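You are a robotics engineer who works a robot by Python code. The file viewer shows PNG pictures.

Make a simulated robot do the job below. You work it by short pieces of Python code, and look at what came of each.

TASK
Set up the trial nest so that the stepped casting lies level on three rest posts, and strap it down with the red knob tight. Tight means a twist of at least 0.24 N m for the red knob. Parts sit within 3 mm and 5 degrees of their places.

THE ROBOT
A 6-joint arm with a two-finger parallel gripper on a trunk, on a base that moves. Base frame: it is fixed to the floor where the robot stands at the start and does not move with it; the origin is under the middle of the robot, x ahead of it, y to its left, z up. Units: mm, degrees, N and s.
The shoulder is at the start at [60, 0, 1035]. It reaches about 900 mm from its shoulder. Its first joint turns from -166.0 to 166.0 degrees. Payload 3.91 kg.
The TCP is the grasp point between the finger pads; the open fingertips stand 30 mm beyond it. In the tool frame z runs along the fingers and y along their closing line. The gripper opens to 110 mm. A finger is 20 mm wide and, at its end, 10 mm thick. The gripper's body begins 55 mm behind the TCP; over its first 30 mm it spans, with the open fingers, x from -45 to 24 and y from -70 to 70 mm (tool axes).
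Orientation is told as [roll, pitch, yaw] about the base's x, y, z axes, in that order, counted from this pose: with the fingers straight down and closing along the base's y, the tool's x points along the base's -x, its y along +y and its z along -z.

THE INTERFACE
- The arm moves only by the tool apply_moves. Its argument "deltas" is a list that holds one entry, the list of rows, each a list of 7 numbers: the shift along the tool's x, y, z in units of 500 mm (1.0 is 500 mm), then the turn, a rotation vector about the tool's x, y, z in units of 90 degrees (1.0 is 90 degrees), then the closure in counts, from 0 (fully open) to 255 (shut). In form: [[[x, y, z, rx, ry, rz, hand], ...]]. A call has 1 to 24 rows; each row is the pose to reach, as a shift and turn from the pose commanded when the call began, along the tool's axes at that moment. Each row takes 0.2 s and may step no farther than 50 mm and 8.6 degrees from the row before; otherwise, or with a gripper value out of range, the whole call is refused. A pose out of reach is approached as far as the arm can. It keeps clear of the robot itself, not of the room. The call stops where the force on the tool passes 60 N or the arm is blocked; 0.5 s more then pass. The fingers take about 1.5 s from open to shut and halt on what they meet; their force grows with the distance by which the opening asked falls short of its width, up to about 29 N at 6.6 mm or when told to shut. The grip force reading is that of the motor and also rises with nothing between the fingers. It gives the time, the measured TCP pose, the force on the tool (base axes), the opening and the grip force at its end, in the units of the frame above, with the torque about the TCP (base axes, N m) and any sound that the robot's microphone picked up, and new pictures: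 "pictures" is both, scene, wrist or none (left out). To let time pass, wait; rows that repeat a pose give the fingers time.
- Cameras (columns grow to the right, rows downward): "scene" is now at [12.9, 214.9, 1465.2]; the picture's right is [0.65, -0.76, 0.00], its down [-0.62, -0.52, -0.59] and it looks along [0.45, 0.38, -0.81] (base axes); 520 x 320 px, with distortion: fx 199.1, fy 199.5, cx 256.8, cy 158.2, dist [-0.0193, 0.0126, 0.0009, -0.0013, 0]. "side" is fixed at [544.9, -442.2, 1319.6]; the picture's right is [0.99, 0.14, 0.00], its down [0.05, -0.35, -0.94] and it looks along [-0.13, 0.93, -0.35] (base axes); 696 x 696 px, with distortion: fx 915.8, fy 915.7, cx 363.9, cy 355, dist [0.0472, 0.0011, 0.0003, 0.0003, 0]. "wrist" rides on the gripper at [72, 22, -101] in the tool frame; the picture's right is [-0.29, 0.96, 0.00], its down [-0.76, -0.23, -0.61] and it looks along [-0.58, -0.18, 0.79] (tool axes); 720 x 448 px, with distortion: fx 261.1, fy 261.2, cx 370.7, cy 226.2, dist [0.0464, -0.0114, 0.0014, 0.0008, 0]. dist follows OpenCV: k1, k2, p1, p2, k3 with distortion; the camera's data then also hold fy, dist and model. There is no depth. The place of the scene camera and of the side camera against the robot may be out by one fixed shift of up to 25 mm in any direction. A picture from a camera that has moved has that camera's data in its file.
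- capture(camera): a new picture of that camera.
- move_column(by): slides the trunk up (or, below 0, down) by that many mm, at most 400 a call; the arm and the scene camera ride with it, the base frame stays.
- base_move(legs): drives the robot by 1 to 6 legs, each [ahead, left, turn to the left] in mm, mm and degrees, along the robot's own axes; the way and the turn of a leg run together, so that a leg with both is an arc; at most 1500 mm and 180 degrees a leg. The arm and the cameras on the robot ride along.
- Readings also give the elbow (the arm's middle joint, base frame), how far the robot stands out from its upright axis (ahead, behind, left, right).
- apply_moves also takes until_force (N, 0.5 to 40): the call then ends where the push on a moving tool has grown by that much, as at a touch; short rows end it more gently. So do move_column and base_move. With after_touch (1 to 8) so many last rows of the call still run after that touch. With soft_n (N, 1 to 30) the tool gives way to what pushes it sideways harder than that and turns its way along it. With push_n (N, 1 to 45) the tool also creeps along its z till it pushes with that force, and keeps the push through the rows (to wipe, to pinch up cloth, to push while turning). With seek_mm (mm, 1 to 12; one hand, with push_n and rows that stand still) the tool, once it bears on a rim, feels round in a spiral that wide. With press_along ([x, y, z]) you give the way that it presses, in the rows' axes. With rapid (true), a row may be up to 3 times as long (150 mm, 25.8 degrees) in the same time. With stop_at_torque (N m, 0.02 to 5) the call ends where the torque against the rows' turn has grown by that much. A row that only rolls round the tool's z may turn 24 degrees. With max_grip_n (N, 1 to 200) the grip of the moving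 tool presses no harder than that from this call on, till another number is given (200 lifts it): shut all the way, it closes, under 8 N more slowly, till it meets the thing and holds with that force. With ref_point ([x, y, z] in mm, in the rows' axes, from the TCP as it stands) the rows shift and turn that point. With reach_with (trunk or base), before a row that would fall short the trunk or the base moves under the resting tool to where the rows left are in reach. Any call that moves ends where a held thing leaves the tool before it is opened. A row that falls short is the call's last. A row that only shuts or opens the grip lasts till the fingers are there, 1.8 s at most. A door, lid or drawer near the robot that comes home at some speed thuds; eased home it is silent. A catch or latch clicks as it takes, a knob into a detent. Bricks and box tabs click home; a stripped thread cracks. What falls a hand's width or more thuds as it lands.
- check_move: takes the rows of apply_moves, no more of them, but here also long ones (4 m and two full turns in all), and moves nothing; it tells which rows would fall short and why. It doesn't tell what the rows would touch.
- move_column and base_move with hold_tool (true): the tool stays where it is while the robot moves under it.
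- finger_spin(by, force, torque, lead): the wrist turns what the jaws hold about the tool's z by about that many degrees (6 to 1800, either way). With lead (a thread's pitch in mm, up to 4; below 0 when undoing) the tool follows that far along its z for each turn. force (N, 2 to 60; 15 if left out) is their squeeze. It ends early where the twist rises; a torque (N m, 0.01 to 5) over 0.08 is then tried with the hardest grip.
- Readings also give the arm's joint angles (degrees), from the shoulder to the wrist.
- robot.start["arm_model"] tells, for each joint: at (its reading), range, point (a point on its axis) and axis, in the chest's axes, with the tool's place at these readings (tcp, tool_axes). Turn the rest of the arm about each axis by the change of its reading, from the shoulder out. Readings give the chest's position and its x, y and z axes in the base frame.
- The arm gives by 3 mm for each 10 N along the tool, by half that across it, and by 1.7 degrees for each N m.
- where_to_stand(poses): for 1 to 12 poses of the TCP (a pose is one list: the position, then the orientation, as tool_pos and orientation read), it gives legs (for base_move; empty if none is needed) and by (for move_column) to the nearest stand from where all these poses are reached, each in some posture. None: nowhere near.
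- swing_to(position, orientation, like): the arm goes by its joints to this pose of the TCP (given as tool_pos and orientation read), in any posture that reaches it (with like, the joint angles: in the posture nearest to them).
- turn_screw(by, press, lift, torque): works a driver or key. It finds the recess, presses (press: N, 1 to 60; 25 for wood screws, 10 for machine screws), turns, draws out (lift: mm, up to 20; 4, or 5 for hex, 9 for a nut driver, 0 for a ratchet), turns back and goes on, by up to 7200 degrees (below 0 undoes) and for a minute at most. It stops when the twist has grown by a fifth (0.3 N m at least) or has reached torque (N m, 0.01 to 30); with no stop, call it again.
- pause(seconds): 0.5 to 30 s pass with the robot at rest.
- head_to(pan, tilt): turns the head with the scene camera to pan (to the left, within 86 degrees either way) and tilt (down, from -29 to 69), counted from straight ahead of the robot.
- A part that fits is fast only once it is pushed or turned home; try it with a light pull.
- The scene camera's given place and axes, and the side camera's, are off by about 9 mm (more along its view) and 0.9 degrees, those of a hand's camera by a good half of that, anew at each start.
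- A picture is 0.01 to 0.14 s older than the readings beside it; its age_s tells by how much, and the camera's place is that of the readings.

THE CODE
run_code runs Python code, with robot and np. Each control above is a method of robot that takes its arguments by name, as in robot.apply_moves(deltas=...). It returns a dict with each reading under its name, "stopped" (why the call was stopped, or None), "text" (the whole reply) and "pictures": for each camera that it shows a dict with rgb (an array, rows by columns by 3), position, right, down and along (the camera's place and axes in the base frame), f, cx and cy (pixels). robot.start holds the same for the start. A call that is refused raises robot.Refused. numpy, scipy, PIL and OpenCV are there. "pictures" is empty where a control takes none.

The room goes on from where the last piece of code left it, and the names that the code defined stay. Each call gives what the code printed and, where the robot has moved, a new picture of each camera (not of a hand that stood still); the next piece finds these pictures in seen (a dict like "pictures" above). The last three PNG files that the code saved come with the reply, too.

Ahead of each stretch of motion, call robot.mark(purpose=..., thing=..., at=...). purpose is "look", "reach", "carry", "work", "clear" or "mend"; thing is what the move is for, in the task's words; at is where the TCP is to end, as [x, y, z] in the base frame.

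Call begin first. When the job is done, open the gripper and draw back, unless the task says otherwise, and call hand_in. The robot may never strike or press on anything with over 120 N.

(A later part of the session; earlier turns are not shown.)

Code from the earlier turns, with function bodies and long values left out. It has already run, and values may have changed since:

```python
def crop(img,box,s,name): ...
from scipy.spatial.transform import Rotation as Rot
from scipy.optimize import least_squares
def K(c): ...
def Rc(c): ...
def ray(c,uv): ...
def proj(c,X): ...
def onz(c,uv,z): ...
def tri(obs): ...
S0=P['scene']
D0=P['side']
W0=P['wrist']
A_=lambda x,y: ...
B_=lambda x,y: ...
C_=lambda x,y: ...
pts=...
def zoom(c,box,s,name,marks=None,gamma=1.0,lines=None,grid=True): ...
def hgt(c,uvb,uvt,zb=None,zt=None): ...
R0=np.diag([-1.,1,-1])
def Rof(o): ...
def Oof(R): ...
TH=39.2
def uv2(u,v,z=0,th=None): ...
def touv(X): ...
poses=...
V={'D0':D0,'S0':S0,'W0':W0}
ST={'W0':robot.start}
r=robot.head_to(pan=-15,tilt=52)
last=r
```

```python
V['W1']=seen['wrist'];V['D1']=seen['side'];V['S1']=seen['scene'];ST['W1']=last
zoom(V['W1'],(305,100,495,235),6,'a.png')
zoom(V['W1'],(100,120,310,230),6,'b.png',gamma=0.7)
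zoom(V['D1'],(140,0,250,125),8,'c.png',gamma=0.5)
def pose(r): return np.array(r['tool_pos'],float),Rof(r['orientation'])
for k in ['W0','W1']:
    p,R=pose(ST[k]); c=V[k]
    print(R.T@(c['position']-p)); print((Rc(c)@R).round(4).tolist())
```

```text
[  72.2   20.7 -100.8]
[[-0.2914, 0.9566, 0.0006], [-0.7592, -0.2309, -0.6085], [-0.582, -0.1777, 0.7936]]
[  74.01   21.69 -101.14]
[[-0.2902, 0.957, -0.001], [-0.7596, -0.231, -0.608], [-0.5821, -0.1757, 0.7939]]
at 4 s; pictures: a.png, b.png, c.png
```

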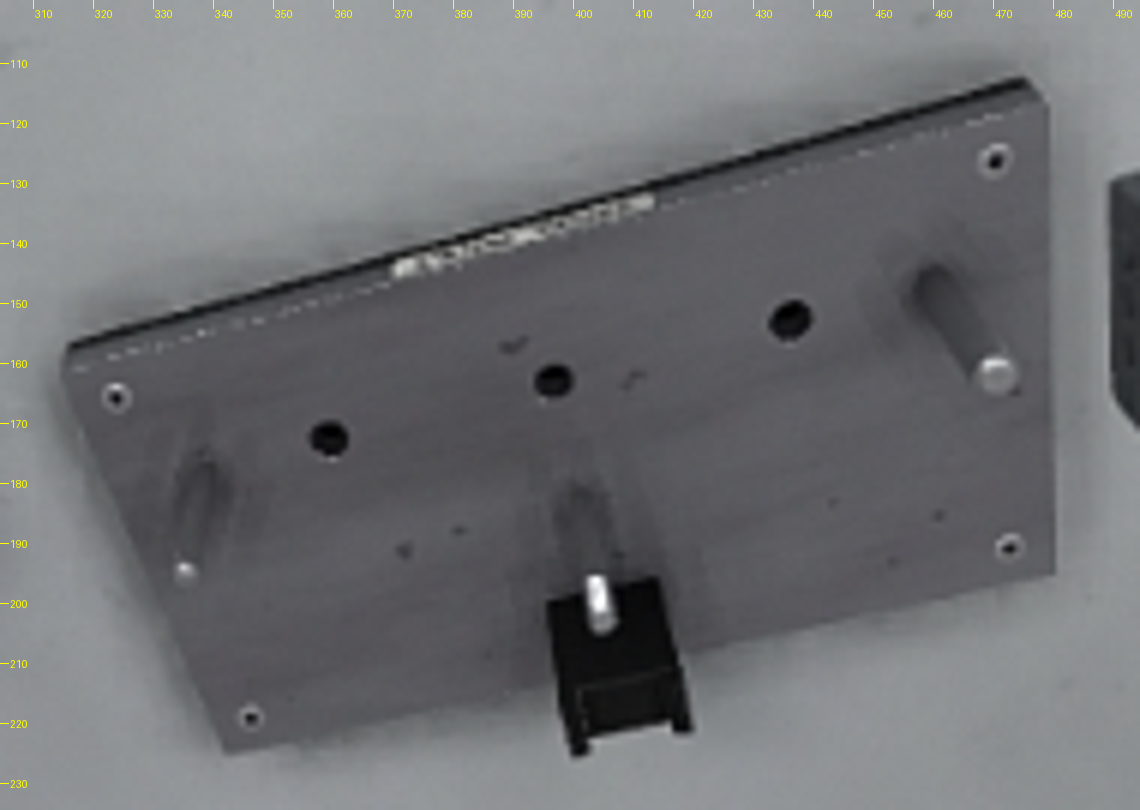

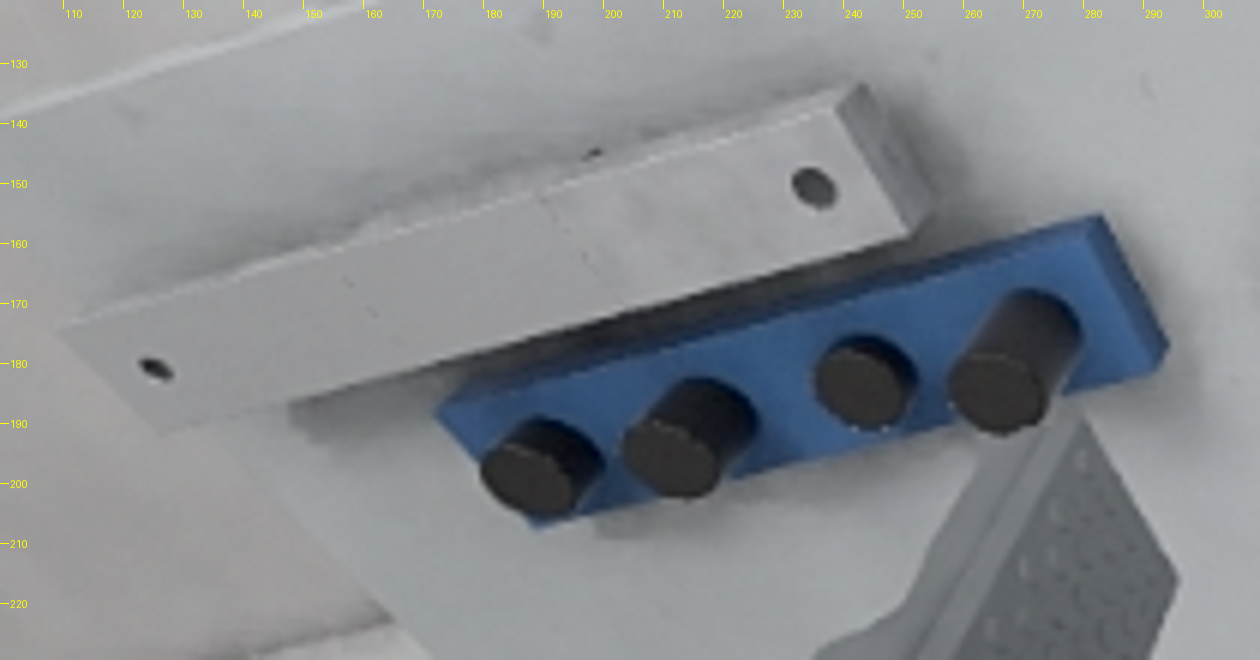

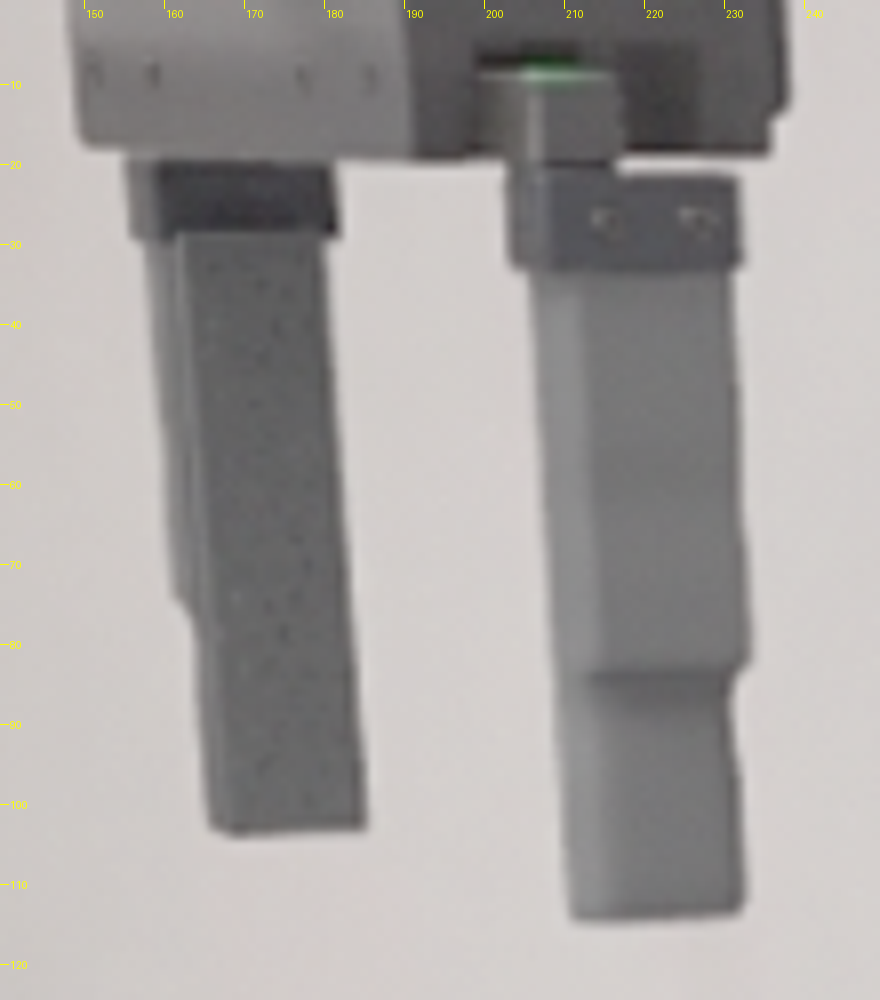

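```python
def tp(k,X):
    p,R=pose(ST[k]); return np.array(X,float)@R.T+p
tips=np.array([[sx*10,sy*y,30] for sx in(1,-1) for sy in (1,-1) for y in (55,65)])
zoom(V['W1'],(230,170,320,260),10,'a.png',gamma=0.6,marks=proj(V['W1'],tp('W1',tips)))
zoom(V['W1'],(470,105,560,195),10,'b.png',gamma=0.6,marks=proj(V['W1'],tp('W1',tips)))
zoom(D0,(0,20,210,250),5,'c.png',gamma=0.5,marks=proj(D0,tp('W0',tips)))
print(tips, proj(V['W1'],tp('W1',tips)), proj(D0,tp('W0',tips)), proj(D0,tp('W1',tips)))
```

```text
[[ 10  55  30]
 [ 10  65  30]
 [ 10 -55  30]
 [ 10 -65  30]
 [-10  55  30]
 [-10  65  30]
 [-10 -55  30]
 [-10 -65  30]] [[468.63 150.78]
 [489.15 145.01]
 [277.61 203.53]
 [262.44 207.64]
 [471.1  184.03]
 [489.97 179.23]
 [293.39 229.05]
 [279.17 232.65]] [[167.94 188.75]
 [173.5  185.73]
 [ 91.19 230.31]
 [ 82.41 235.05]
 [200.61 189.72]
 [205.65 186.66]
 [131.14 231.75]
 [123.18 236.55]] [[183.15 108.56]
 [179.65 107.74]
 [225.77 118.6 ]
 [230.06 119.61]
 [200.83 107.61]
 [197.22 106.8 ]
 [244.66 117.42]
 [249.06 118.41]]
at 4 s; pictures: a.png, b.png, c.png
```

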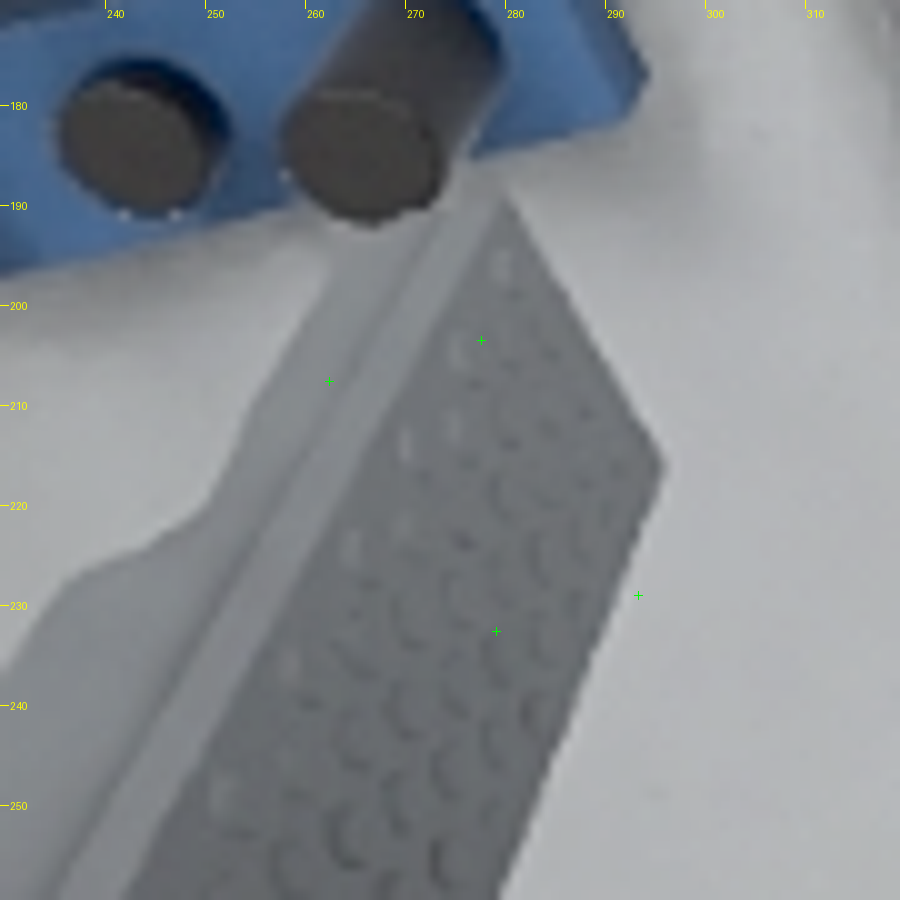

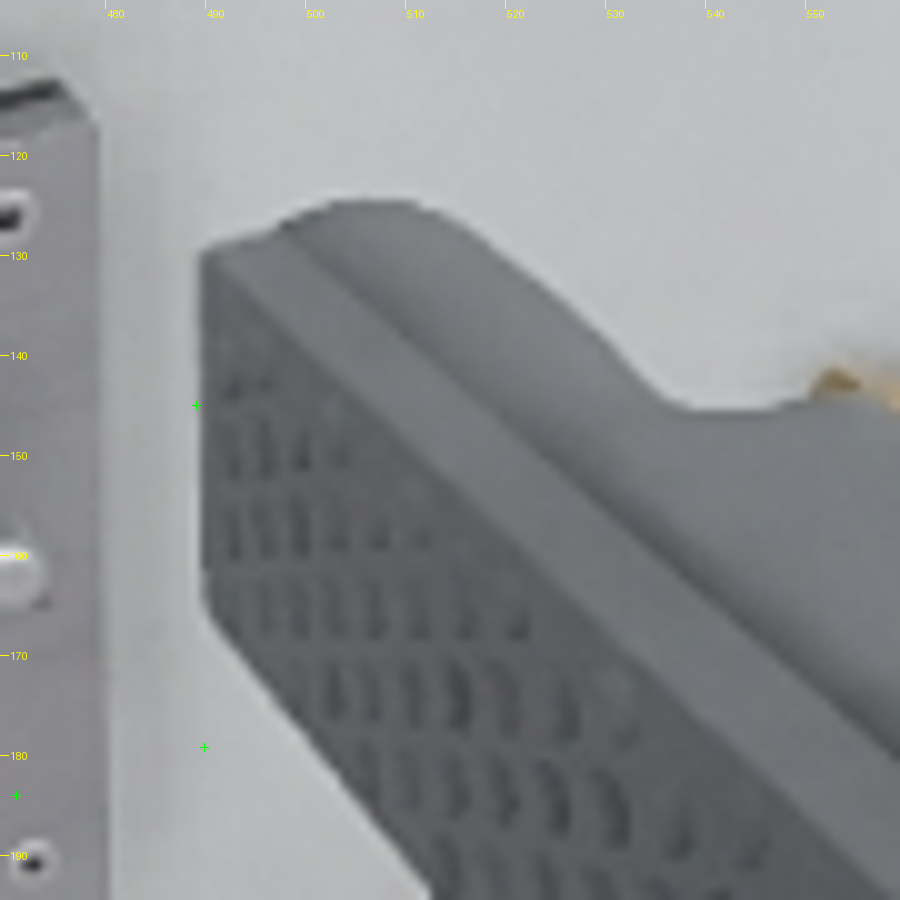

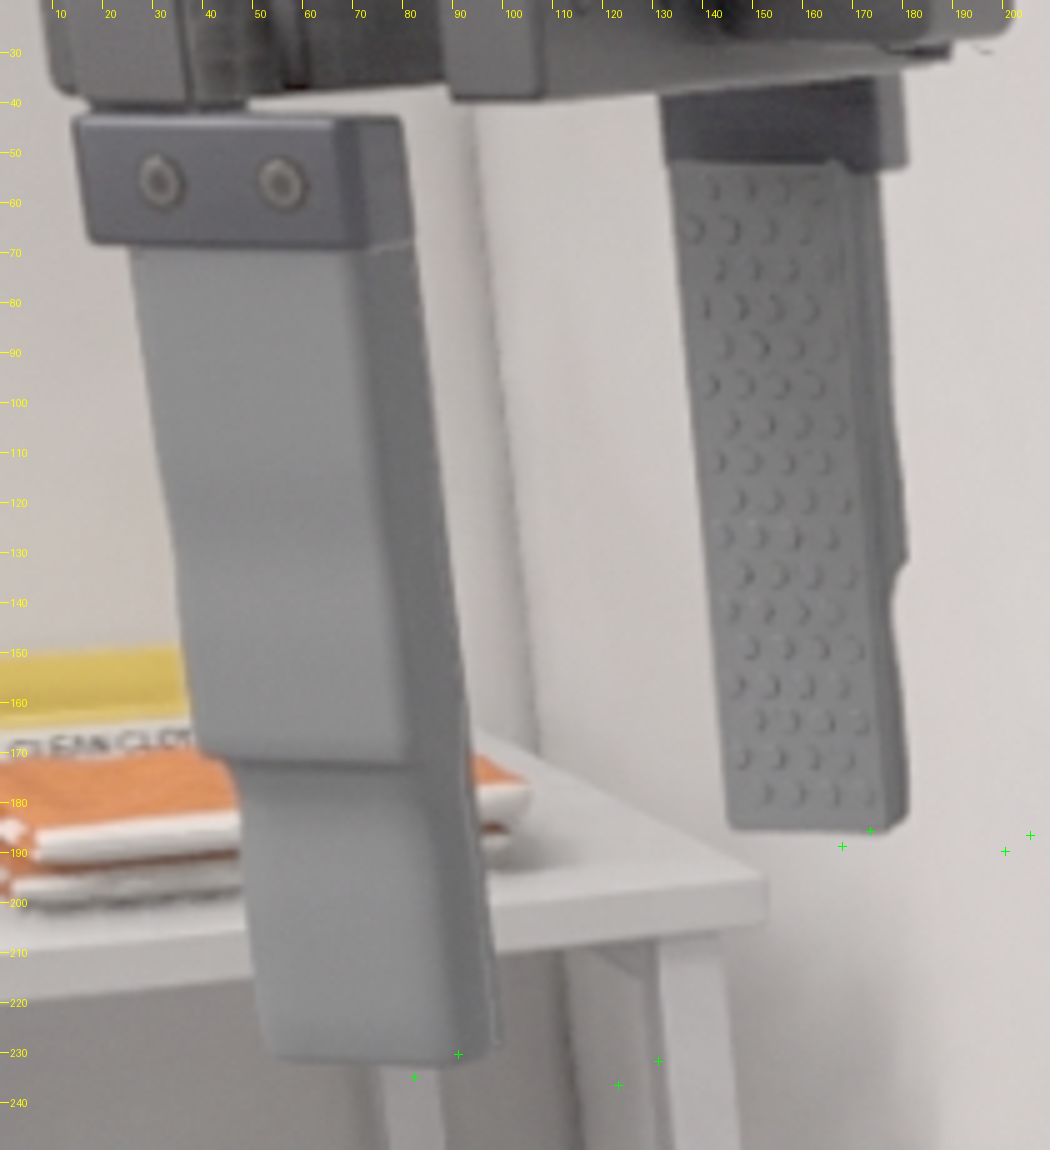

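```python
from scipy import ndimage as ndi
def blob(c,uv,r,dark=True,ch=None):
    g=c['rgb'].astype(float); g=g.mean(2) if ch is None else g[...,ch]
    if not dark: g=255-g
    x,y=uv
    for it in range(3):
        x0,y0=int(round(x)),int(round(y)); n=int(np.ceil(r*1.6+1.5))
        sub=g[y0-n:y0+n+1,x0-n:x0+n+1]; Y,X=np.mgrid[y0-n:y0+n+1,x0-n:x0+n+1]
        rr=np.hypot(X-x,Y-y); bg=np.median(sub[(rr>r*1.3+.5)&(rr<=n)]); fg=np.percentile(sub[rr<max(r*.7,1)],60)
        w=np.clip((bg-sub)/(bg-fg),0,1); w=np.clip((w-.2)/.6,0,1)*(rr<r*1.4+.5)
        x,y=(w*X).sum()/w.sum(),(w*Y).sum()/w.sum()
    return (float(x),float(y))
Z=lambda box,s:(lambda x,y:(box[0]+x/s-.5,box[1]+y/s-.5))
OBS=[] # view, name, uv, sigma
def ob(v,n,uv,s=0.4):
    global OBS
    OBS=[o for o in OBS if not(o[0]==v and o[1]==n)]+[(v,n,tuple(uv),s)]
a=Z((305,100),6); b=Z((100,120),6); w0=Z((420,0),4)
for n,p in dict(h1=a(790,319),h2=a(554,381),h3=a(329,438)).items(): ob('W1',n,blob(V['W1'],p,3.3),.25)
for n,p in dict(sFL=a(996,161),sBL=a(1009,548),sFR=a(116,397),sBR=a(251,718),pinL=a(996,374),pinR=a(185,573),stud=a(603,622)).items(): ob('W1',n,p,.4)
for n,p in dict(castL=b(814,188),castR=b(156,369),p1=b(998,394),p2=b(861,388),p3=b(671,459),p4=b(526,481)).items(): ob('W1',n,p,.4)
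ob('W1','knob',blob(V['W1'],(493,50),3,ch=0),.4)
for n,p in dict(castL=w0(628,329),castR=w0(157,771),p1=w0(869,369),p2=w0(644,488),sFR=w0(1132,75)).items(): ob('W0',n,p,.4)
for n,m in dict(h1='h1',h2='h2',h3='h3',sFL='sFL',sBL='sBL',sFR='sFR',sBR='sBR',pinL='pinLtop',pinR='pinRtop',stud='studtop',castL='castL',castR='castR').items(): ob('D0',n,pts[m][0],.5)
ob('D0','pinL',(289.5,306.5),.6);ob('D0','pinR',(383,361.5),.6);ob('D0','stud',(362,318.8),.6)
for n,p in dict(p1=(414.5,434),p2=(449.3,486.9),p3=(489.8,497.8),p4=(534.2,541.7),knob=(181.4,360),strap=(305.6,317.8)).items(): ob('D0',n,p,.4)
# tool points seen in wrist camera (tool frame) and by side camera
TOBS=[((10,-55,30),(280,188.5),.7),((-10,-55,30),(296,216),.7),((10,55,30),(489.5,130),.7),((-10,55,30),(490,165.5),.7)]
c_=Z((0,20),5); d_=Z((140,0),8)
SOBS=[('W0',(10,55,30),c_(728,830),1),('W0',(-10,55,30),c_(888,834),1),('W0',(-10,-55,30),c_(502,1052),1.5),
      ('W1',(10,55,30),d_(228,836),.8),('W1',(-10,55,30),d_(368,831),.8),('W1',(10,-55,30),d_(570,918),1)]
MT=np.array([72.,22,-101]); MR=np.array([[-0.2908,0.9568,0],[-0.7594,-0.231,-0.6083],[-0.582,-0.1767,0.7937]]); u_,s_,vt_=np.linalg.svd(MR); MR=u_@vt_
def mk(c,pos,Rm):
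    d=dict(c); d['position']=pos; d['right'],d['down'],d['along']=Rm; return d
def rv(x): return Rot.from_rotvec(np.radians(x)).as_matrix()
def toolpose_from_cam(c):
    R=Rc(c).T@MR; return np.array(c['position'])-R@MT,R
SRC='cam'
def tpose(k): return toolpose_from_cam(V[k]) if SRC=='cam' else pose(ST[k])
def fproj(c,pos,Rm,X):
    Y=(np.atleast_2d(X)-pos)@Rm.T; x=Y[:,0]/Y[:,2]; y=Y[:,1]/Y[:,2]; k1,k2,p1,p2,k3=c['dist']; r2=x*x+y*y; f=1+k1*r2+k2*r2*r2+k3*r2**3
    return np.c_[c['f']*(x*f+2*p1*x*y+p2*(r2+2*x*x))+c['cx'],c['fy']*(y*f+p1*(r2+2*y*y)+2*p2*x*y)+c['cy']]
X0={}
EXTRA=[]
def BA(sp=0.7,sr=0.08,verbose=True):
    global CAL,PT,CV,TPc
    wv=sorted({o[0] for o in OBS if o[0][0]=='W'}); cnt={}
    for o in OBS: cnt.setdefault(o[1],[]).append(o)
    names=[n for n in cnt if len(cnt[n])>=2]
    for n in names:
        if n not in X0: X0[n]=tri([(V[o[0]],o[2]) for o in cnt[n]])[0]
    base={k:tpose(k) for k in wv}
    def unpack(x):
        mt=MT+x[0:3]; mr=rv(x[3:6])@MR
        cams={'D0':(D0['position']+x[6:9],rv(x[9:12])@Rc(D0))}; tps={}
        for i,k in enumerate(wv):
            e=x[12+6*i:18+6*i]; p,R=base[k]; p=p+e[:3]; R=rv(e[3:])@R; tps[k]=(p,R); cams[k]=(p+R@mt,mr@R.T)
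        pt=dict(zip(names,x[12+6*len(wv):].reshape(-1,3)))
        return mt,mr,cams,tps,pt
    def res(x,lab=False):
        mt,mr,cams,tps,pt=unpack(x); o=[x[0:3]/7,x[3:6]/.6,x[6:9]/20,x[9:12]/1.0];L=[]
        for i,k in enumerate(wv): o+= [x[12+6*i:15+6*i]/sp,x[15+6*i:18+6*i]/sr]
        for v,n,uv,s in OBS:
            if n in pt: e=fproj(V[v],*cams[v],pt[n])[0]-uv; o.append(e/s); L.append((v,n,e))
        for X,uv,s in TOBS: e=fproj(W0,mt,mr,np.array(X,float))[0]-uv; o.append(e/s); L.append(('T',X,e))
        for k,X,uv,s in SOBS: p,R=tps[k]; e=fproj(D0,*cams['D0'],p+R@np.array(X,float))[0]-uv; o.append(e/s); L.append(('S'+k,X,e))
        for grp,s in [(['h1','h2','h3','sFL','sFR','sBL','sBR'],.4),(['castL','castR'],.3),(['pinL','pinR'],.5)]:
            z=np.array([pt[n][2] for n in grp if n in pt]); o.append((z-z.mean())/s)
        for f in EXTRA: o.append(np.atleast_1d(f(mt,mr,cams,tps,pt)))
        return L if lab else np.concatenate(o)
    x0=np.r_[np.zeros(12+6*len(wv)),np.concatenate([X0[n] for n in names])]
    s=least_squares(res,x0,loss='soft_l1',f_scale=2,x_scale='jac')
    mt,mr,cams,tps,pt=unpack(s.x); CAL=(mt,mr); PT=pt; TPc=tps; X0.update(pt)
    CV={k:mk(V[k],*cams[k]) for k in cams}
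    sd=np.sqrt(np.diag(np.linalg.pinv(s.jac.T@s.jac)))
    print('cost',round(s.cost,1),'n',len(s.fun)-len(s.x),'mount',s.x[:6],'+-',sd[:6],'side',s.x[6:12])
    if verbose:
        for i,k in enumerate(wv): print(k,s.x[12+6*i:18+6*i])
        for i,n in enumerate(names): print(n,pt[n],touv(pt[n]),sd[12+6*len(wv)+3*i:][:3])
    print('big',[(a,b,e.round(1).tolist()) for a,b,e in res(s.x,True) if np.abs(e).max()>1.0])
BA()
```

```text
cost 13.5 n 58 mount [-6.83 -8.04  4.9   0.75  0.05  0.17] +- [0.66 0.45 0.53 0.24 0.17 0.11] side [12.84  3.48  0.41  0.37  0.08 -0.31]
W0 [ 0.03  0.3   0.09  0.03 -0.02  0.01]
W1 [-0.05 -0.31 -0.09 -0.04 -0.01 -0.02]
h1 [328.47 644.12 882.8 ] [-291.55  661.65  882.8 ] [1.66 2.06 1.7 ]
h2 [374.58 586.52 882.63] [-217.77  660.98  882.63] [1.75 1.9  1.69]
h3 [420.62 528.97 882.68] [-144.08  660.28  882.68] [1.86 1.77 1.68]
sFL [265.55 672.17 882.84] [-353.06  630.61  882.84] [1.58 2.13 1.71]
sBL [368.5  753.78 882.69] [-351.23  761.98  882.69] [1.91 2.82 1.72]
sFR [433.92 461.65 882.8 ] [-83.51 628.04 882.8 ] [1.85 1.67 1.67]
sBR [536.71 543.63 882.66] [-82.07 759.51 882.66] [2.34 2.23 1.69]
pinL [302.19 676.33 948.22] [-333.13  661.64  948.22] [1.51 2.07 1.55]
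pinR [446.81 496.18 948.29] [-102.11  659.85  948.29] [1.79 1.63 1.49]
stud [407.64 613.1  957.39] [-217.48  703.39  957.39] [1.71 1.94 1.59]
castL [463.04 309.7  894.28] [ 52.65 554.57 894.28] [1.86 1.42 1.71]
castR [607.1  128.4  894.12] [284.2  551.62 894.12] [2.57 1.54 1.76]
p1 [492.96 375.57 921.32] [ 20.52 619.38 921.32] [1.88 1.53 1.51]
p2 [530.27 328.61 890.82] [ 80.49 618.62 890.82] [2.14 1.56 1.67]
p3 [567.92 281.7  908.84] [140.64 618.15 908.84] [2.27 1.6  1.6 ]
p4 [605.55 234.16 897.21] [201.26 617.26 897.21] [2.49 1.66 1.7 ]
knob [165.43 635.44 882.73] [-387.87  529.82  882.73] [1.41 1.98 1.99]
big [('T', (10, 55, 30), [-0.5, -1.2]), ('T', (-10, 55, 30), [-0.4, 1.2]), ('SW0', (-10, -55, 30), [1.9, -0.4]), ('SW1', (10, -55, 30), [-1.2, -0.3])]
at 4 s; pictures: none, as the robot has not moved
```

```python
from scipy.spatial.transform import Slerp
def cnt(w): return float(np.clip(255*(1-w/110.),0,255))
GRIP=0.0
def curpose():
    return pose(last)
def smooth_path(P,rad):
    P=[np.array(p,float) for p in P]; out=[P[0]]
    for i in range(1,len(P)-1):
        a,b,c=P[i-1],P[i],P[i+1]; la,lc=np.linalg.norm(a-b),np.linalg.norm(c-b)
        r=rad[i-1] if hasattr(rad,'__len__') else rad
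        ra=min(r,la*(0.5 if i>1 else 0.95)); rc=min(r,lc*(0.5 if i<len(P)-2 else 0.95))
        A=b+(a-b)/la*ra; C=b+(c-b)/lc*rc
        for t in np.linspace(0,1,20): out.append((1-t)**2*A+2*t*(1-t)*b+t*t*C)
    out.append(P[-1]); out=np.array(out); s=np.r_[0,np.cumsum(np.linalg.norm(np.diff(out,axis=0),axis=1))]
    return out,s
def plan(wps,ori=None,grip=None,rad=40,vmax=45,rspan=(0,1),gspan=(0,1),n=None,start=None,ease=0.3):
    p0,Ra=curpose() if start is None else start
    Rb=Ra if ori is None else (Rof(ori) if np.ndim(ori)==1 else ori)
    pth,s=smooth_path([p0]+list(wps),rad); L=s[-1]
    rvv=Rot.from_matrix(Ra.T@Rb).as_rotvec(); g1=GRIP if grip is None else grip
    def prof(t):
        a=ease; vm=1/(1-a)
        return np.where(t<a,vm*t*t/(2*a),np.where(t>1-a,1-vm*(1-t)**2/(2*a),vm*(t-a/2)))
    for N in ([n] if n else range(2,25)):
        f=prof(np.arange(1,N+1)/N)
        Pp=np.c_[[np.interp(f*L,s,pth[:,i]) for i in range(3)]].T
        fr=np.clip((f-rspan[0])/(rspan[1]-rspan[0]),0,1); fg=np.clip((f-gspan[0])/(gspan[1]-gspan[0]),0,1)
        st=np.linalg.norm(np.diff(np.r_[[p0],Pp],axis=0),axis=1).max(); sr=np.degrees(np.linalg.norm(rvv))*np.diff(np.r_[0,fr]).max()
        if st<=vmax and sr<=8.3: break
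    rows=[list((Ra.T@(Pp[i]-p0))/500)+list(np.degrees(rvv)*fr[i]/90)+[float(round(GRIP+(g1-GRIP)*fg[i]))] for i in range(N)]
    return [[float(x) for x in r] for r in rows]
LOG=[]
def show(r):
    print({k:r[k] for k in ['time','tool_pos','orientation','force','moment','opening','gripper_force','joint angles','stopped'] if k in r})
    known=('time','tool_pos','orientation','force:','moment','opening','gripper_force','joint angles','elbow','trunk','robot x','stands','chest','head pan')
    for l in r['text'].split('\n'):
        if not l.startswith(known): print('  >',l)
def run(rows,**kw):
    global last,GRIP
    r=robot.apply_moves(deltas=[rows],**kw); last=r; GRIP=rows[-1][6]; LOG.append(r); show(r); return r
def chk(rows):
    t=robot.check_move(deltas=[rows])['text']; print(len(rows),'rows:',t); return t
def snap(k):
    r=robot.capture(camera='wrist'); V['W'+k]=r['pictures']['wrist']; ST['W'+k]=last
    V['D'+k]=robot.capture(camera='side')['pictures']['side']
    p,R=pose(last); pc,Rcm=toolpose_from_cam(V['W'+k]); print('cam-derived tcp',pc,Oof(Rcm),'minus reading',pc-p)
def wc(k):
    k='W'+k if k[0]!='W' else k
    if k in CV: return CV[k]
    p,R=tpose(k); return mk(V[k],p+R@CAL[0],CAL[1]@R.T)
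def dc(k): 
    d=dict(CV['D0']); d['rgb']=V['D'+k]['rgb']; return d
tgt=PT['p1']+[0,0,70]
rows=plan([tgt+[-20,20,60],tgt],[0,0,84],cnt(56),rad=80)
t=chk(rows)
```

```text
12 rows: every row is in reach
at 4 s; pictures: scene, wrist, side
```

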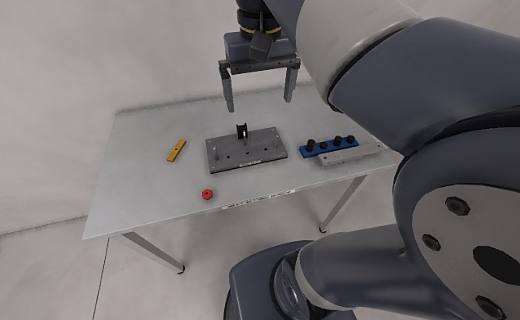

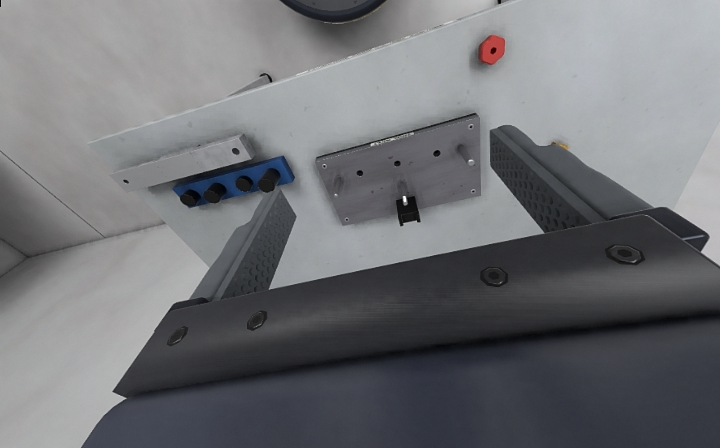

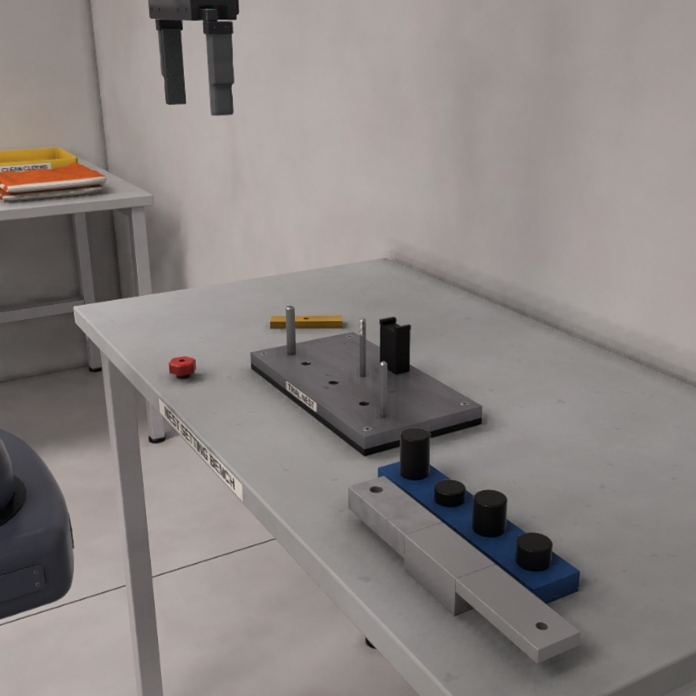

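```python
robot.mark(purpose='reach',thing='tall rest post',at=[float(x) for x in tgt])
run(rows); snap('2')
names=['p1','p2','p3','p4','castL','sFR','h3']
pr=proj(wc('2'),[PT[n] for n in names]); print(dict(zip(names,pr.round(1).tolist())))
zoom(V['W2'],(200,0,560,280),3.4,'a.png',gamma=0.7,marks=pr)
```

```text
{'time': 7.2, 'tool_pos': [493.0, 373.9, 991.1], 'orientation': [0.1, -0.1, 84.0], 'force': [1.2, 0.7, 0.8], 'moment': [0.02, 0.01, 0.0], 'opening': 56.8, 'gripper_force': 0.0, 'joint angles': [27.6, 31.6, 0.0, 82.2, 0.2, 66.2, -71.8], 'stopped': None}
  > joints allow a turn about the tool's z of: [240.0, -100.0]
cam-derived tcp [490.8  375.38 991.4 ] [ 0.18 -0.14 84.  ] minus reading [-2.2   1.48  0.3 ]
{'p1': [376.3, 150.3], 'p2': [298.1, 90.7], 'p3': [183.5, 37.5], 'p4': [63.8, -36.4], 'castL': [381.1, 4.3], 'sFR': [472.0, 193.6], 'h3': [496.2, 240.8]}
at 7 s; pictures: scene, wrist, side, a.png
```

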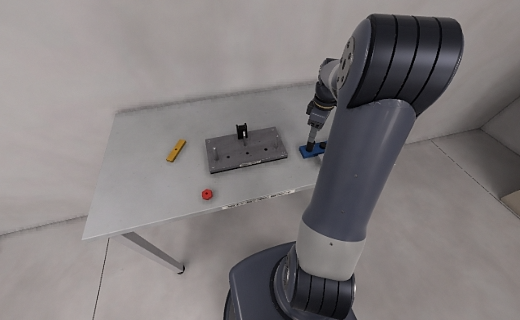

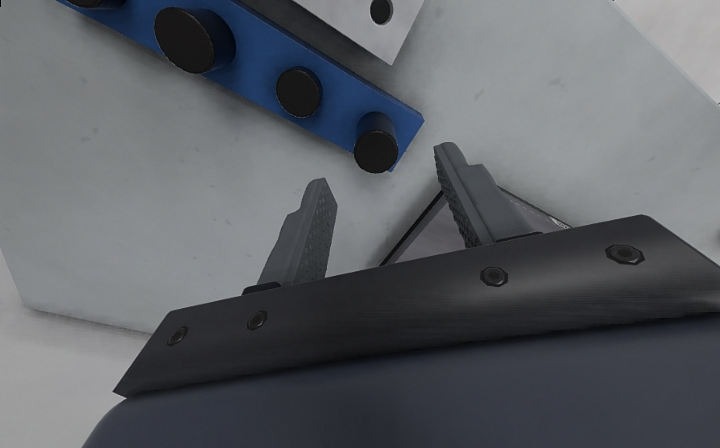

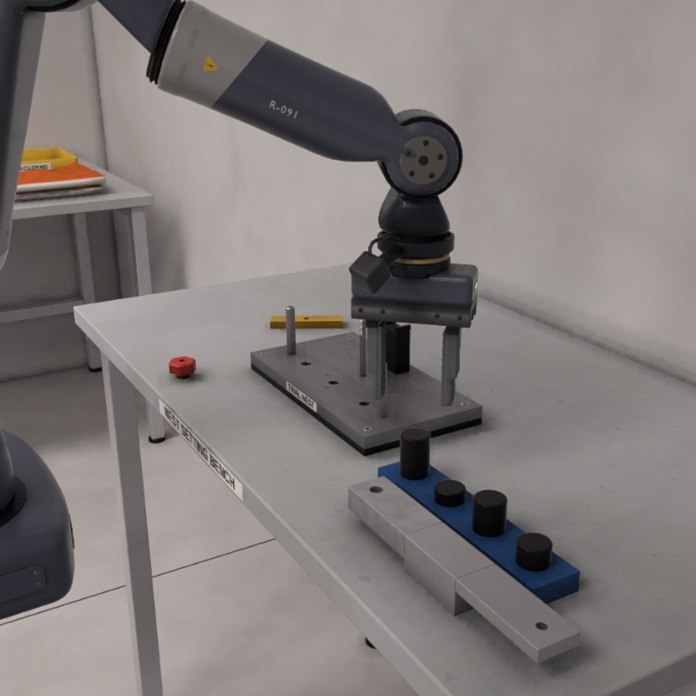

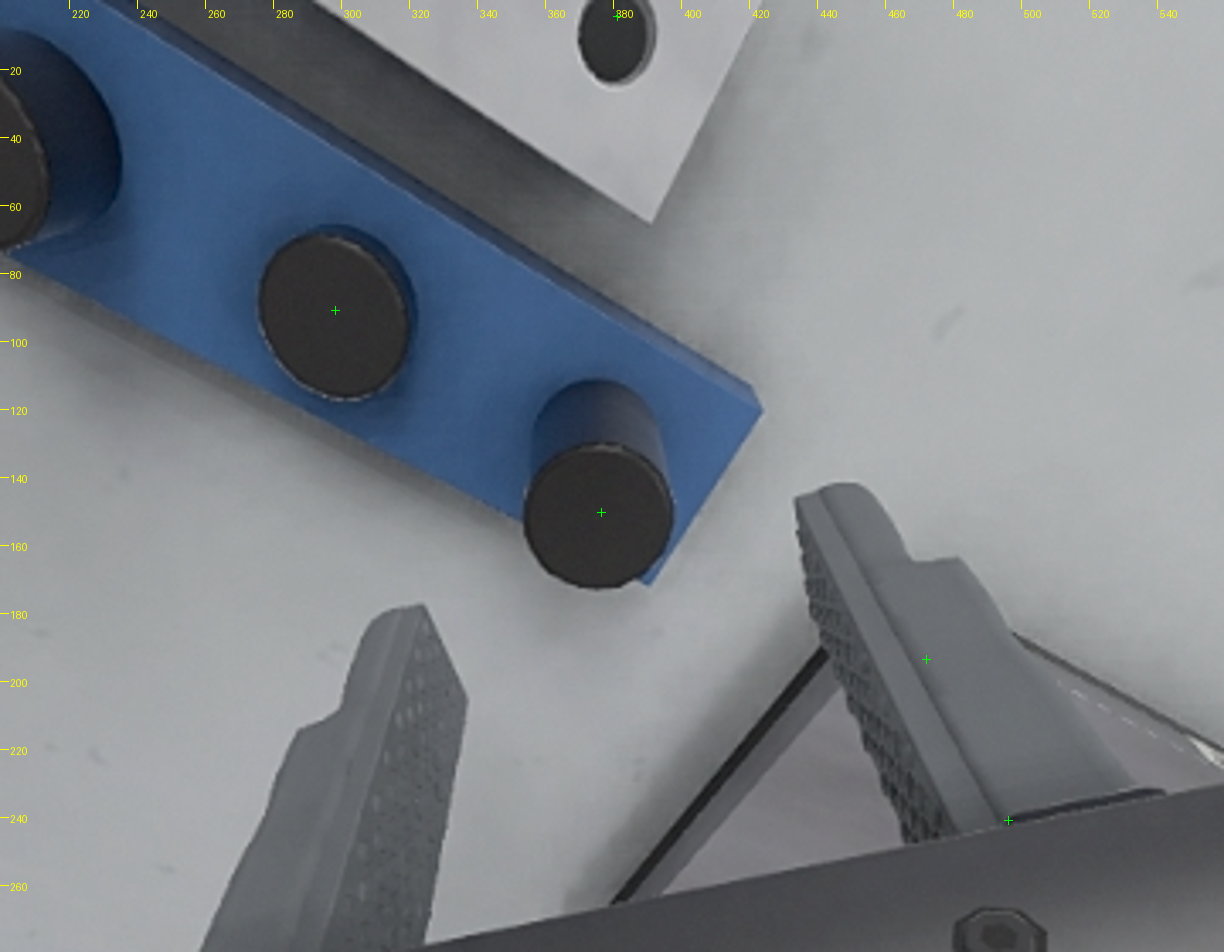

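```python
AM=robot.start['arm_model']
def FK(r):
    q=r['joint angles']; Rm=np.eye(3); t=np.zeros(3)
    for i in range(7):
        ax=np.array(AM['axis'][i]); 
        if np.linalg.norm(ax)<.5: continue
        Q=Rot.from_rotvec(ax/np.linalg.norm(ax)*np.radians(q[i]-AM['at'][i])).as_matrix(); p=np.array(AM['point'][i])
        t=t+Rm@(p-Q@p); Rm=Rm@Q
    C=np.array(r['chest axes']).T
    return C@(Rm@np.array(AM['tcp'])+t)+r['chest position'],Oof(C@Rm@np.array(AM['tool_axes']).T)
for k in ['W0','W1','W2']:
    r=ST[k]; print(k,r['tool_pos'],toolpose_from_cam(V[k])[0],FK(r),r['robot x, y, heading'],r['chest position'])
print(seen['wrist']['position'],V['W2']['position'])
def edge_fit(c,C,rad,z=None,sign=1,arc=None,w=3.0,n=72,fixr=False,gam=0.7,it=3,ch=None):
    # fit a level circle (centre C, radius rad) to image edges; sign=+1: brighter outside
    g=c['rgb'].astype(float); g=g.mean(2) if ch is None else ch(g); 
    C=np.array(C,float); ang=np.radians(np.linspace(0,360,n,endpoint=False) if arc is None else np.linspace(arc[0],arc[1],n))
    for k in range(it):
        ring=lambda rr:C+np.c_[rr*np.cos(ang),rr*np.sin(ang),0*ang]
        p=proj(c,ring(rad)); nn=proj(c,ring(rad+.1))-p; nn/=np.linalg.norm(nn,axis=1)[:,None]
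        ts=np.arange(-w,w+.01,.1); E=[];Wt=[]
        for a,b in zip(p,nn):
            q=a+ts[:,None]*b
            if q.min()<1 or q[:,0].max()>g.shape[1]-2 or q[:,1].max()>g.shape[0]-2: continue
            v=ndi.map_coordinates(g,[q[:,1],q[:,0]],order=1); d=ndi.gaussian_filter1d(v,5,order=1,mode='nearest'); d=d*sign if sign else np.abs(d)
            i=np.argmax(d)
            if 0<i<len(ts)-1 and d[i]>.15: E.append(q[i]);Wt.append(d[i])
        E=np.array(E); G=np.array([onz(c,e,C[2])[:2] for e in E])
        f=lambda x:np.hypot(*(G-x[:2]).T)-(rad if fixr else x[2])
        s=least_squares(f,[C[0],C[1],rad],loss='soft_l1',f_scale=.15); C[:2]=s.x[:2]; rad=rad if fixr else s.x[2]; w=max(2,w*.7)
    return C,round(float(rad),2),proj(c,C)[0],round(float(np.median(np.abs(s.fun))),2),len(E),E
c=wc('2'); allE=[]
for n,rr,cc in [('p1',15,PT['p1']),('p2',15,PT['p2']),('p3',15,PT['p3']),('castL',7,onz(c,(381,10),894.2))]:
    o=edge_fit(c,cc,rr,sign=1); print(n,PT[n],o[:5]); allE+=list(o[5])
zoom(V['W2'],(140,0,440,190),4,'a.png',gamma=0.6,lines=[[e,e+.2] for e in allE])
zoom(V['D2'],(340,300,500,480),6,'b.png',gamma=0.6,marks=proj(dc('2'),toolpose_from_cam(V['W2'])[0]+np.array([[sx*10,sy*y,30] for sx in(1,-1) for sy in (1,-1) for y in (28.4,)])@toolpose_from_cam(V['W2'])[1].T))
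```

```text
W0 [364.3, 27.0, 1248.6] [ 364.09   25.58 1248.42] (array([ 365.3 ,   26.68, 1249.05]), array([-0., -0., -0.])) [-0.9, 2.8, -0.1] [0.5, 0.5, 1035.2]
W1 [258.8, 492.4, 1248.3] [ 257.38  490.98 1248.41] (array([ 258.02,  490.37, 1249.21]), array([-0.  ,  0.  , 39.92])) [-3.9, 239.5, 39.9] [-4.5, 236.6, 1035.4]
W2 [493.0, 373.9, 991.1] [490.8  375.38 991.4 ] (array([492.29, 373.54, 992.49]), array([ 0.1 , -0.17, 84.05])) [-3.9, 239.5, 39.9] [-3.6, 236.6, 1035.0]
[ 461.7  305.8 1092.3] [ 461.7  305.8 1092.3]
p1 [492.96 375.57 921.32] (array([493.99, 376.57, 921.32]), 14.82, array([375.43, 152.27]), 0.11, 71)
p2 [530.27 328.61 890.82] (array([530.07, 329.66, 890.82]), 15.61, array([299.27,  92.23]), 0.4, 72)
p3 [567.92 281.7  908.84] (array([568.54, 283.61, 908.84]), 14.93, array([185.46,  42.07]), 0.13, 66)
castL [463.04 309.7  894.28] (array([463.83, 311.81, 894.2 ]), 6.5, array([381.15,   9.71]), 0.05, 48)
at 7 s; pictures: a.png, b.png
```

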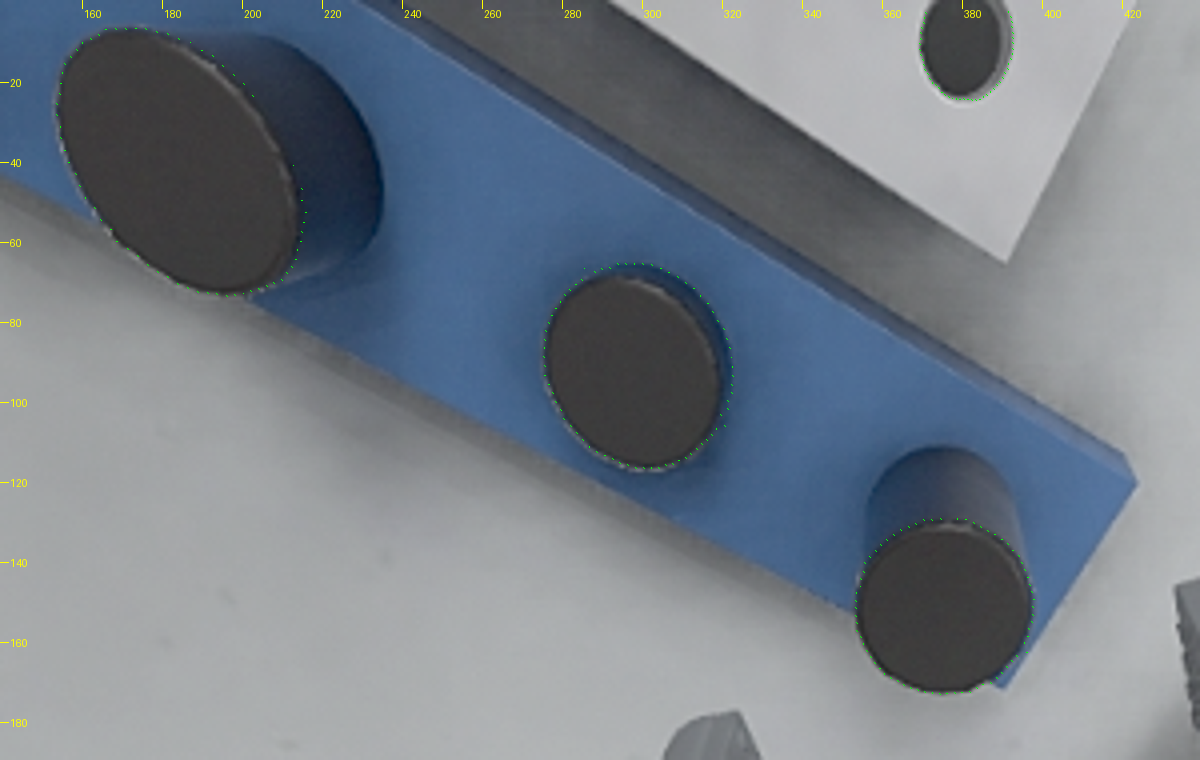

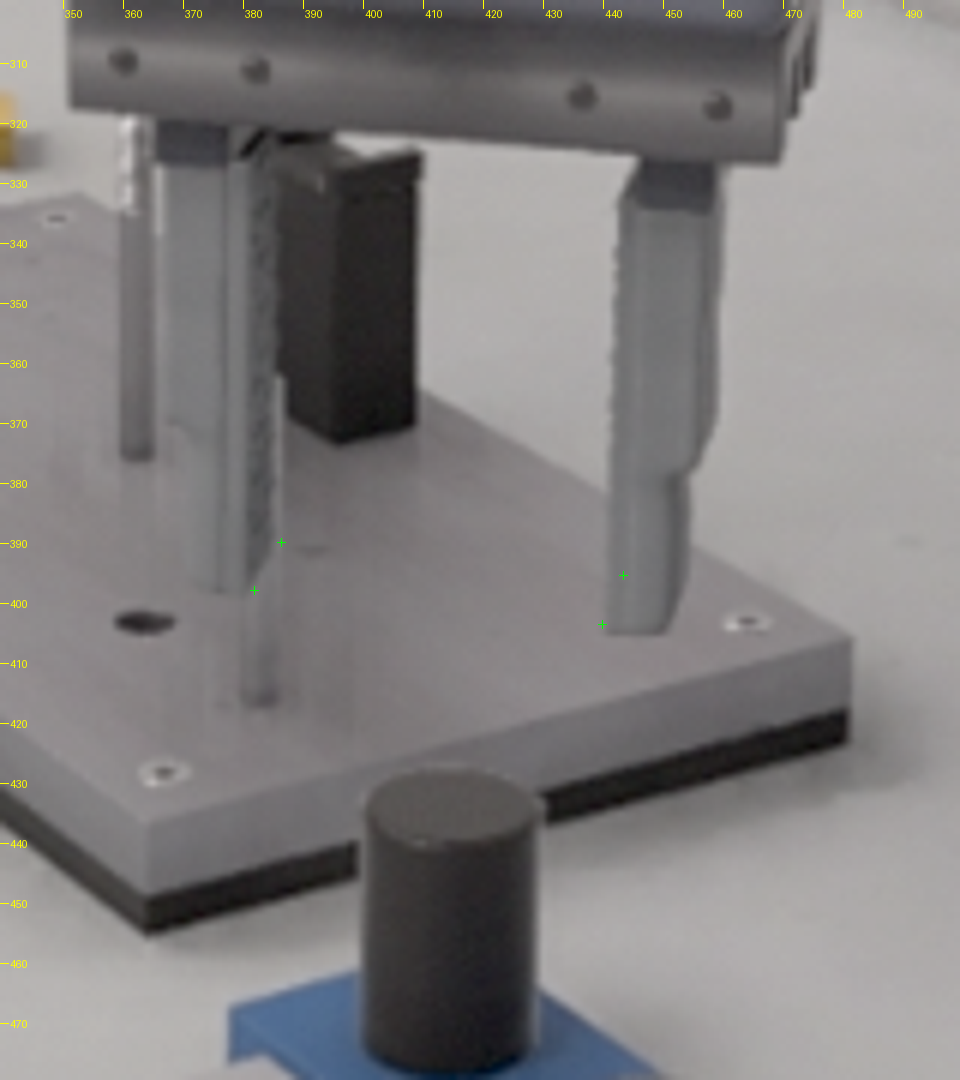

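```python
def tpose(k):
    p,R=toolpose_from_cam(V[k]); p2,R2=pose(ST[k]); return (p+p2)/2,R@rv(np.degrees(Rot.from_matrix(R.T@R2).as_rotvec())/2)
def rimfit(c,C,rad=14.4,**kw):
    return edge_fit(c,C,rad,**kw)
e=Z((140,0),4)
# centres of the top faces (bright chamfer line) 
def circ_from_px(c,px,z):
    G=np.array([onz(c,p,z)[:2] for p in px]); s=least_squares(lambda x:np.hypot(*(G-x[:2]).T)-x[2],[*G.mean(0),10]); C=np.r_[s.x[:2],z]; return C,s.x[2],proj(c,C)[0]
def ridge_fit(c,C,rad,w=3,n=72):
    g=c['rgb'].astype(float); g=g[...,0]; C=np.array(C,float); ang=np.radians(np.linspace(0,360,n,endpoint=False))
    for k in range(3):
        ring=lambda rr:C+np.c_[rr*np.cos(ang),rr*np.sin(ang),0*ang]
        p=proj(c,ring(rad)); nn=proj(c,ring(rad+.1))-p; nn/=np.linalg.norm(nn,axis=1)[:,None]; ts=np.arange(-w,w+.01,.1);E=[]
        for a,b in zip(p,nn):
            q=a+ts[:,None]*b; v=ndi.gaussian_filter1d(ndi.map_coordinates(g,[q[:,1],q[:,0]],order=3,mode='nearest'),2); i=np.argmax(v)
            if 5<i<len(ts)-6 and v[i]-max(v[:i].min(),v[i:].min())>4: E.append(q[i])
        G=np.array([onz(c,e,C[2])[:2] for e in E]); s=least_squares(lambda x:np.hypot(*(G-x[:2]).T)-x[2],[C[0],C[1],rad],loss='soft_l1',f_scale=.15); C[:2]=s.x[:2]; rad=s.x[2]
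    return C,round(float(rad),2),proj(c,C)[0],round(float(np.median(np.abs(s.fun))),2),len(E),np.array(E)
c=wc('2')
for n in ['p1','p2','p3']:
    o=ridge_fit(c,PT[n]+[.5,1,0],14.6); print(n,o[:5]); ob('W2',n,o[2],.4)
ob('W2','castL',(381.15,9.71),.4)
TOBS+=[((10,-28.4,30),(324.3,177.3),.8),((-10,-28.4,30),(337,205),.8),((10,28.4,30),(433.3,145.8),.8)]
f=Z((340,300),6)
SOBS+=[('W2',(10,28.4,30),f(246,592),1),('W2',(10,-28.4,30),f(607,633),.8)]
BA(sp=1.0,sr=.1)
p,R=TPc['W2']; print(p,R.T@(PT['p1']-p))
```

```text
p1 (array([495.33, 376.44, 921.32]), 15.24, array([375.52, 153.33]), 0.18, 44)
p2 (array([533.33, 329.44, 890.82]), 14.48, array([297.05,  94.42]), 0.17, 53)
p3 (array([570.13, 282.82, 908.84]), 15.09, array([184.76,  42.41]), 0.11, 45)
cost 23.2 n 76 mount [-6.46 -8.02  5.46  0.94 -0.03  0.14] +- [0.47 0.4  0.43 0.17 0.14 0.12] side [12.76  3.69  0.45  0.34 -0.02 -0.16]
W0 [ 0.3   0.46 -0.17  0.04 -0.04 -0.03]
W1 [ 0.08 -0.51 -0.09 -0.05 -0.02 -0.02]
W2 [-0.42  0.04  0.25 -0.01  0.03  0.02]
h1 [330.31 645.39 883.04] [-291.38  663.88  883.04] [1.17 1.37 1.32]
h2 [376.41 587.81 882.88] [-217.62  663.21  882.88] [1.12 1.25 1.31]
h3 [422.43 530.29 882.94] [-143.95  662.52  882.94] [1.1  1.15 1.3 ]
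sFL [267.4  673.35 883.06] [-352.8   632.79  883.06] [1.24 1.53 1.33]
sBL [370.43 755.27 882.97] [-351.17  764.41  882.97] [1.41 1.87 1.35]
sFR [435.68 462.93 883.05] [-83.39 630.21 883.05] [1.02 1.12 1.28]
sBR [538.62 545.15 883.  ] [-82.04 761.96 883.  ] [1.32 1.47 1.32]
pinL [303.84 677.45 948.47] [-332.95  663.63  948.47] [1.23 1.51 1.3 ]
pinR [448.41 497.38 948.59] [-102.04  661.85  948.59] [1.1  1.17 1.23]
stud [409.26 614.26 957.78] [-217.35  705.38  957.78] [1.18 1.39 1.37]
castL [464.59 311.31 894.29] [ 52.39 556.79 894.29] [0.95 0.88 1.22]
castR [608.8  129.83 894.18] [284.17 553.85 894.18] [1.4  1.16 1.26]
p1 [494.65 376.65 921.68] [ 20.75 621.38 921.68] [0.96 0.95 1.16]
p2 [532.29 329.8  891.3 ] [ 80.85 620.94 891.3 ] [1.07 0.96 1.23]
p3 [569.43 283.27 908.96] [140.38 620.31 908.96] [1.13 0.99 1.18]
p4 [607.25 235.57 897.51] [201.25 619.47 897.51] [1.31 1.21 1.29]
knob [167.28 636.71 882.44] [-387.69  532.05  882.44] [1.22 1.5  1.5 ]
big [('T', (-10, 55, 30), [-0.4, 1.4]), ('T', (10, -28.4, 30), [0.4, -1.4]), ('T', (-10, -28.4, 30), [1.4, 0.9]), ('T', (10, 28.4, 30), [-1.5, -0.3]), ('SW0', (-10, -55, 30), [2.0, -0.5]), ('SW1', (10, -55, 30), [-1.2, -0.3]), ('SW2', (10, -28.4, 30), [-1.7, -0.4])]
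[491.49 374.68 991.5 ] [-2.16 -3.15 69.82]
at 7 s; pictures: none, as the robot has not moved
```

```python
def rel(k,X,dz=0):
    # target (in reading frame) that brings the TCP to X as seen from view k
    p,R=TPc['W'+k]; pr,Rr=pose(ST['W'+k]); return pr+Rr@(R.T@(np.array(X,float)-p))+[0,0,dz]
tgt=rel('2',PT['p1'])
robot.mark(purpose='reach',thing='tall rest post',at=[float(x) for x in tgt])
rows=plan([tgt+[0,0,35],tgt],[0,0,84],cnt(40),rad=20,vmax=22)
rows.append(rows[-1][:6]+[255.])
run(rows); snap('3')
zoom(V['W3'],(280,100,480,280),5,'a.png',gamma=0.6)
```

```text
{'time': 9.4, 'tool_pos': [495.8, 378.0, 923.4], 'orientation': [0.0, 0.2, 84.1], 'force': [0.8, 0.4, 0.5], 'moment': [-0.02, -0.04, 0.0], 'opening': 29.4, 'gripper_force': 28.7, 'joint angles': [27.3, 38.2, 0.0, 85.6, -0.2, 56.2, -71.3], 'stopped': None}
  > joints allow a turn about the tool's z of: [240.0, -100.0]
cam-derived tcp [495.8  376.03 920.97] [-0.01  0.18 83.91] minus reading [-0.   -1.97 -2.43]
at 9 s; pictures: scene, wrist, side, a.png
```

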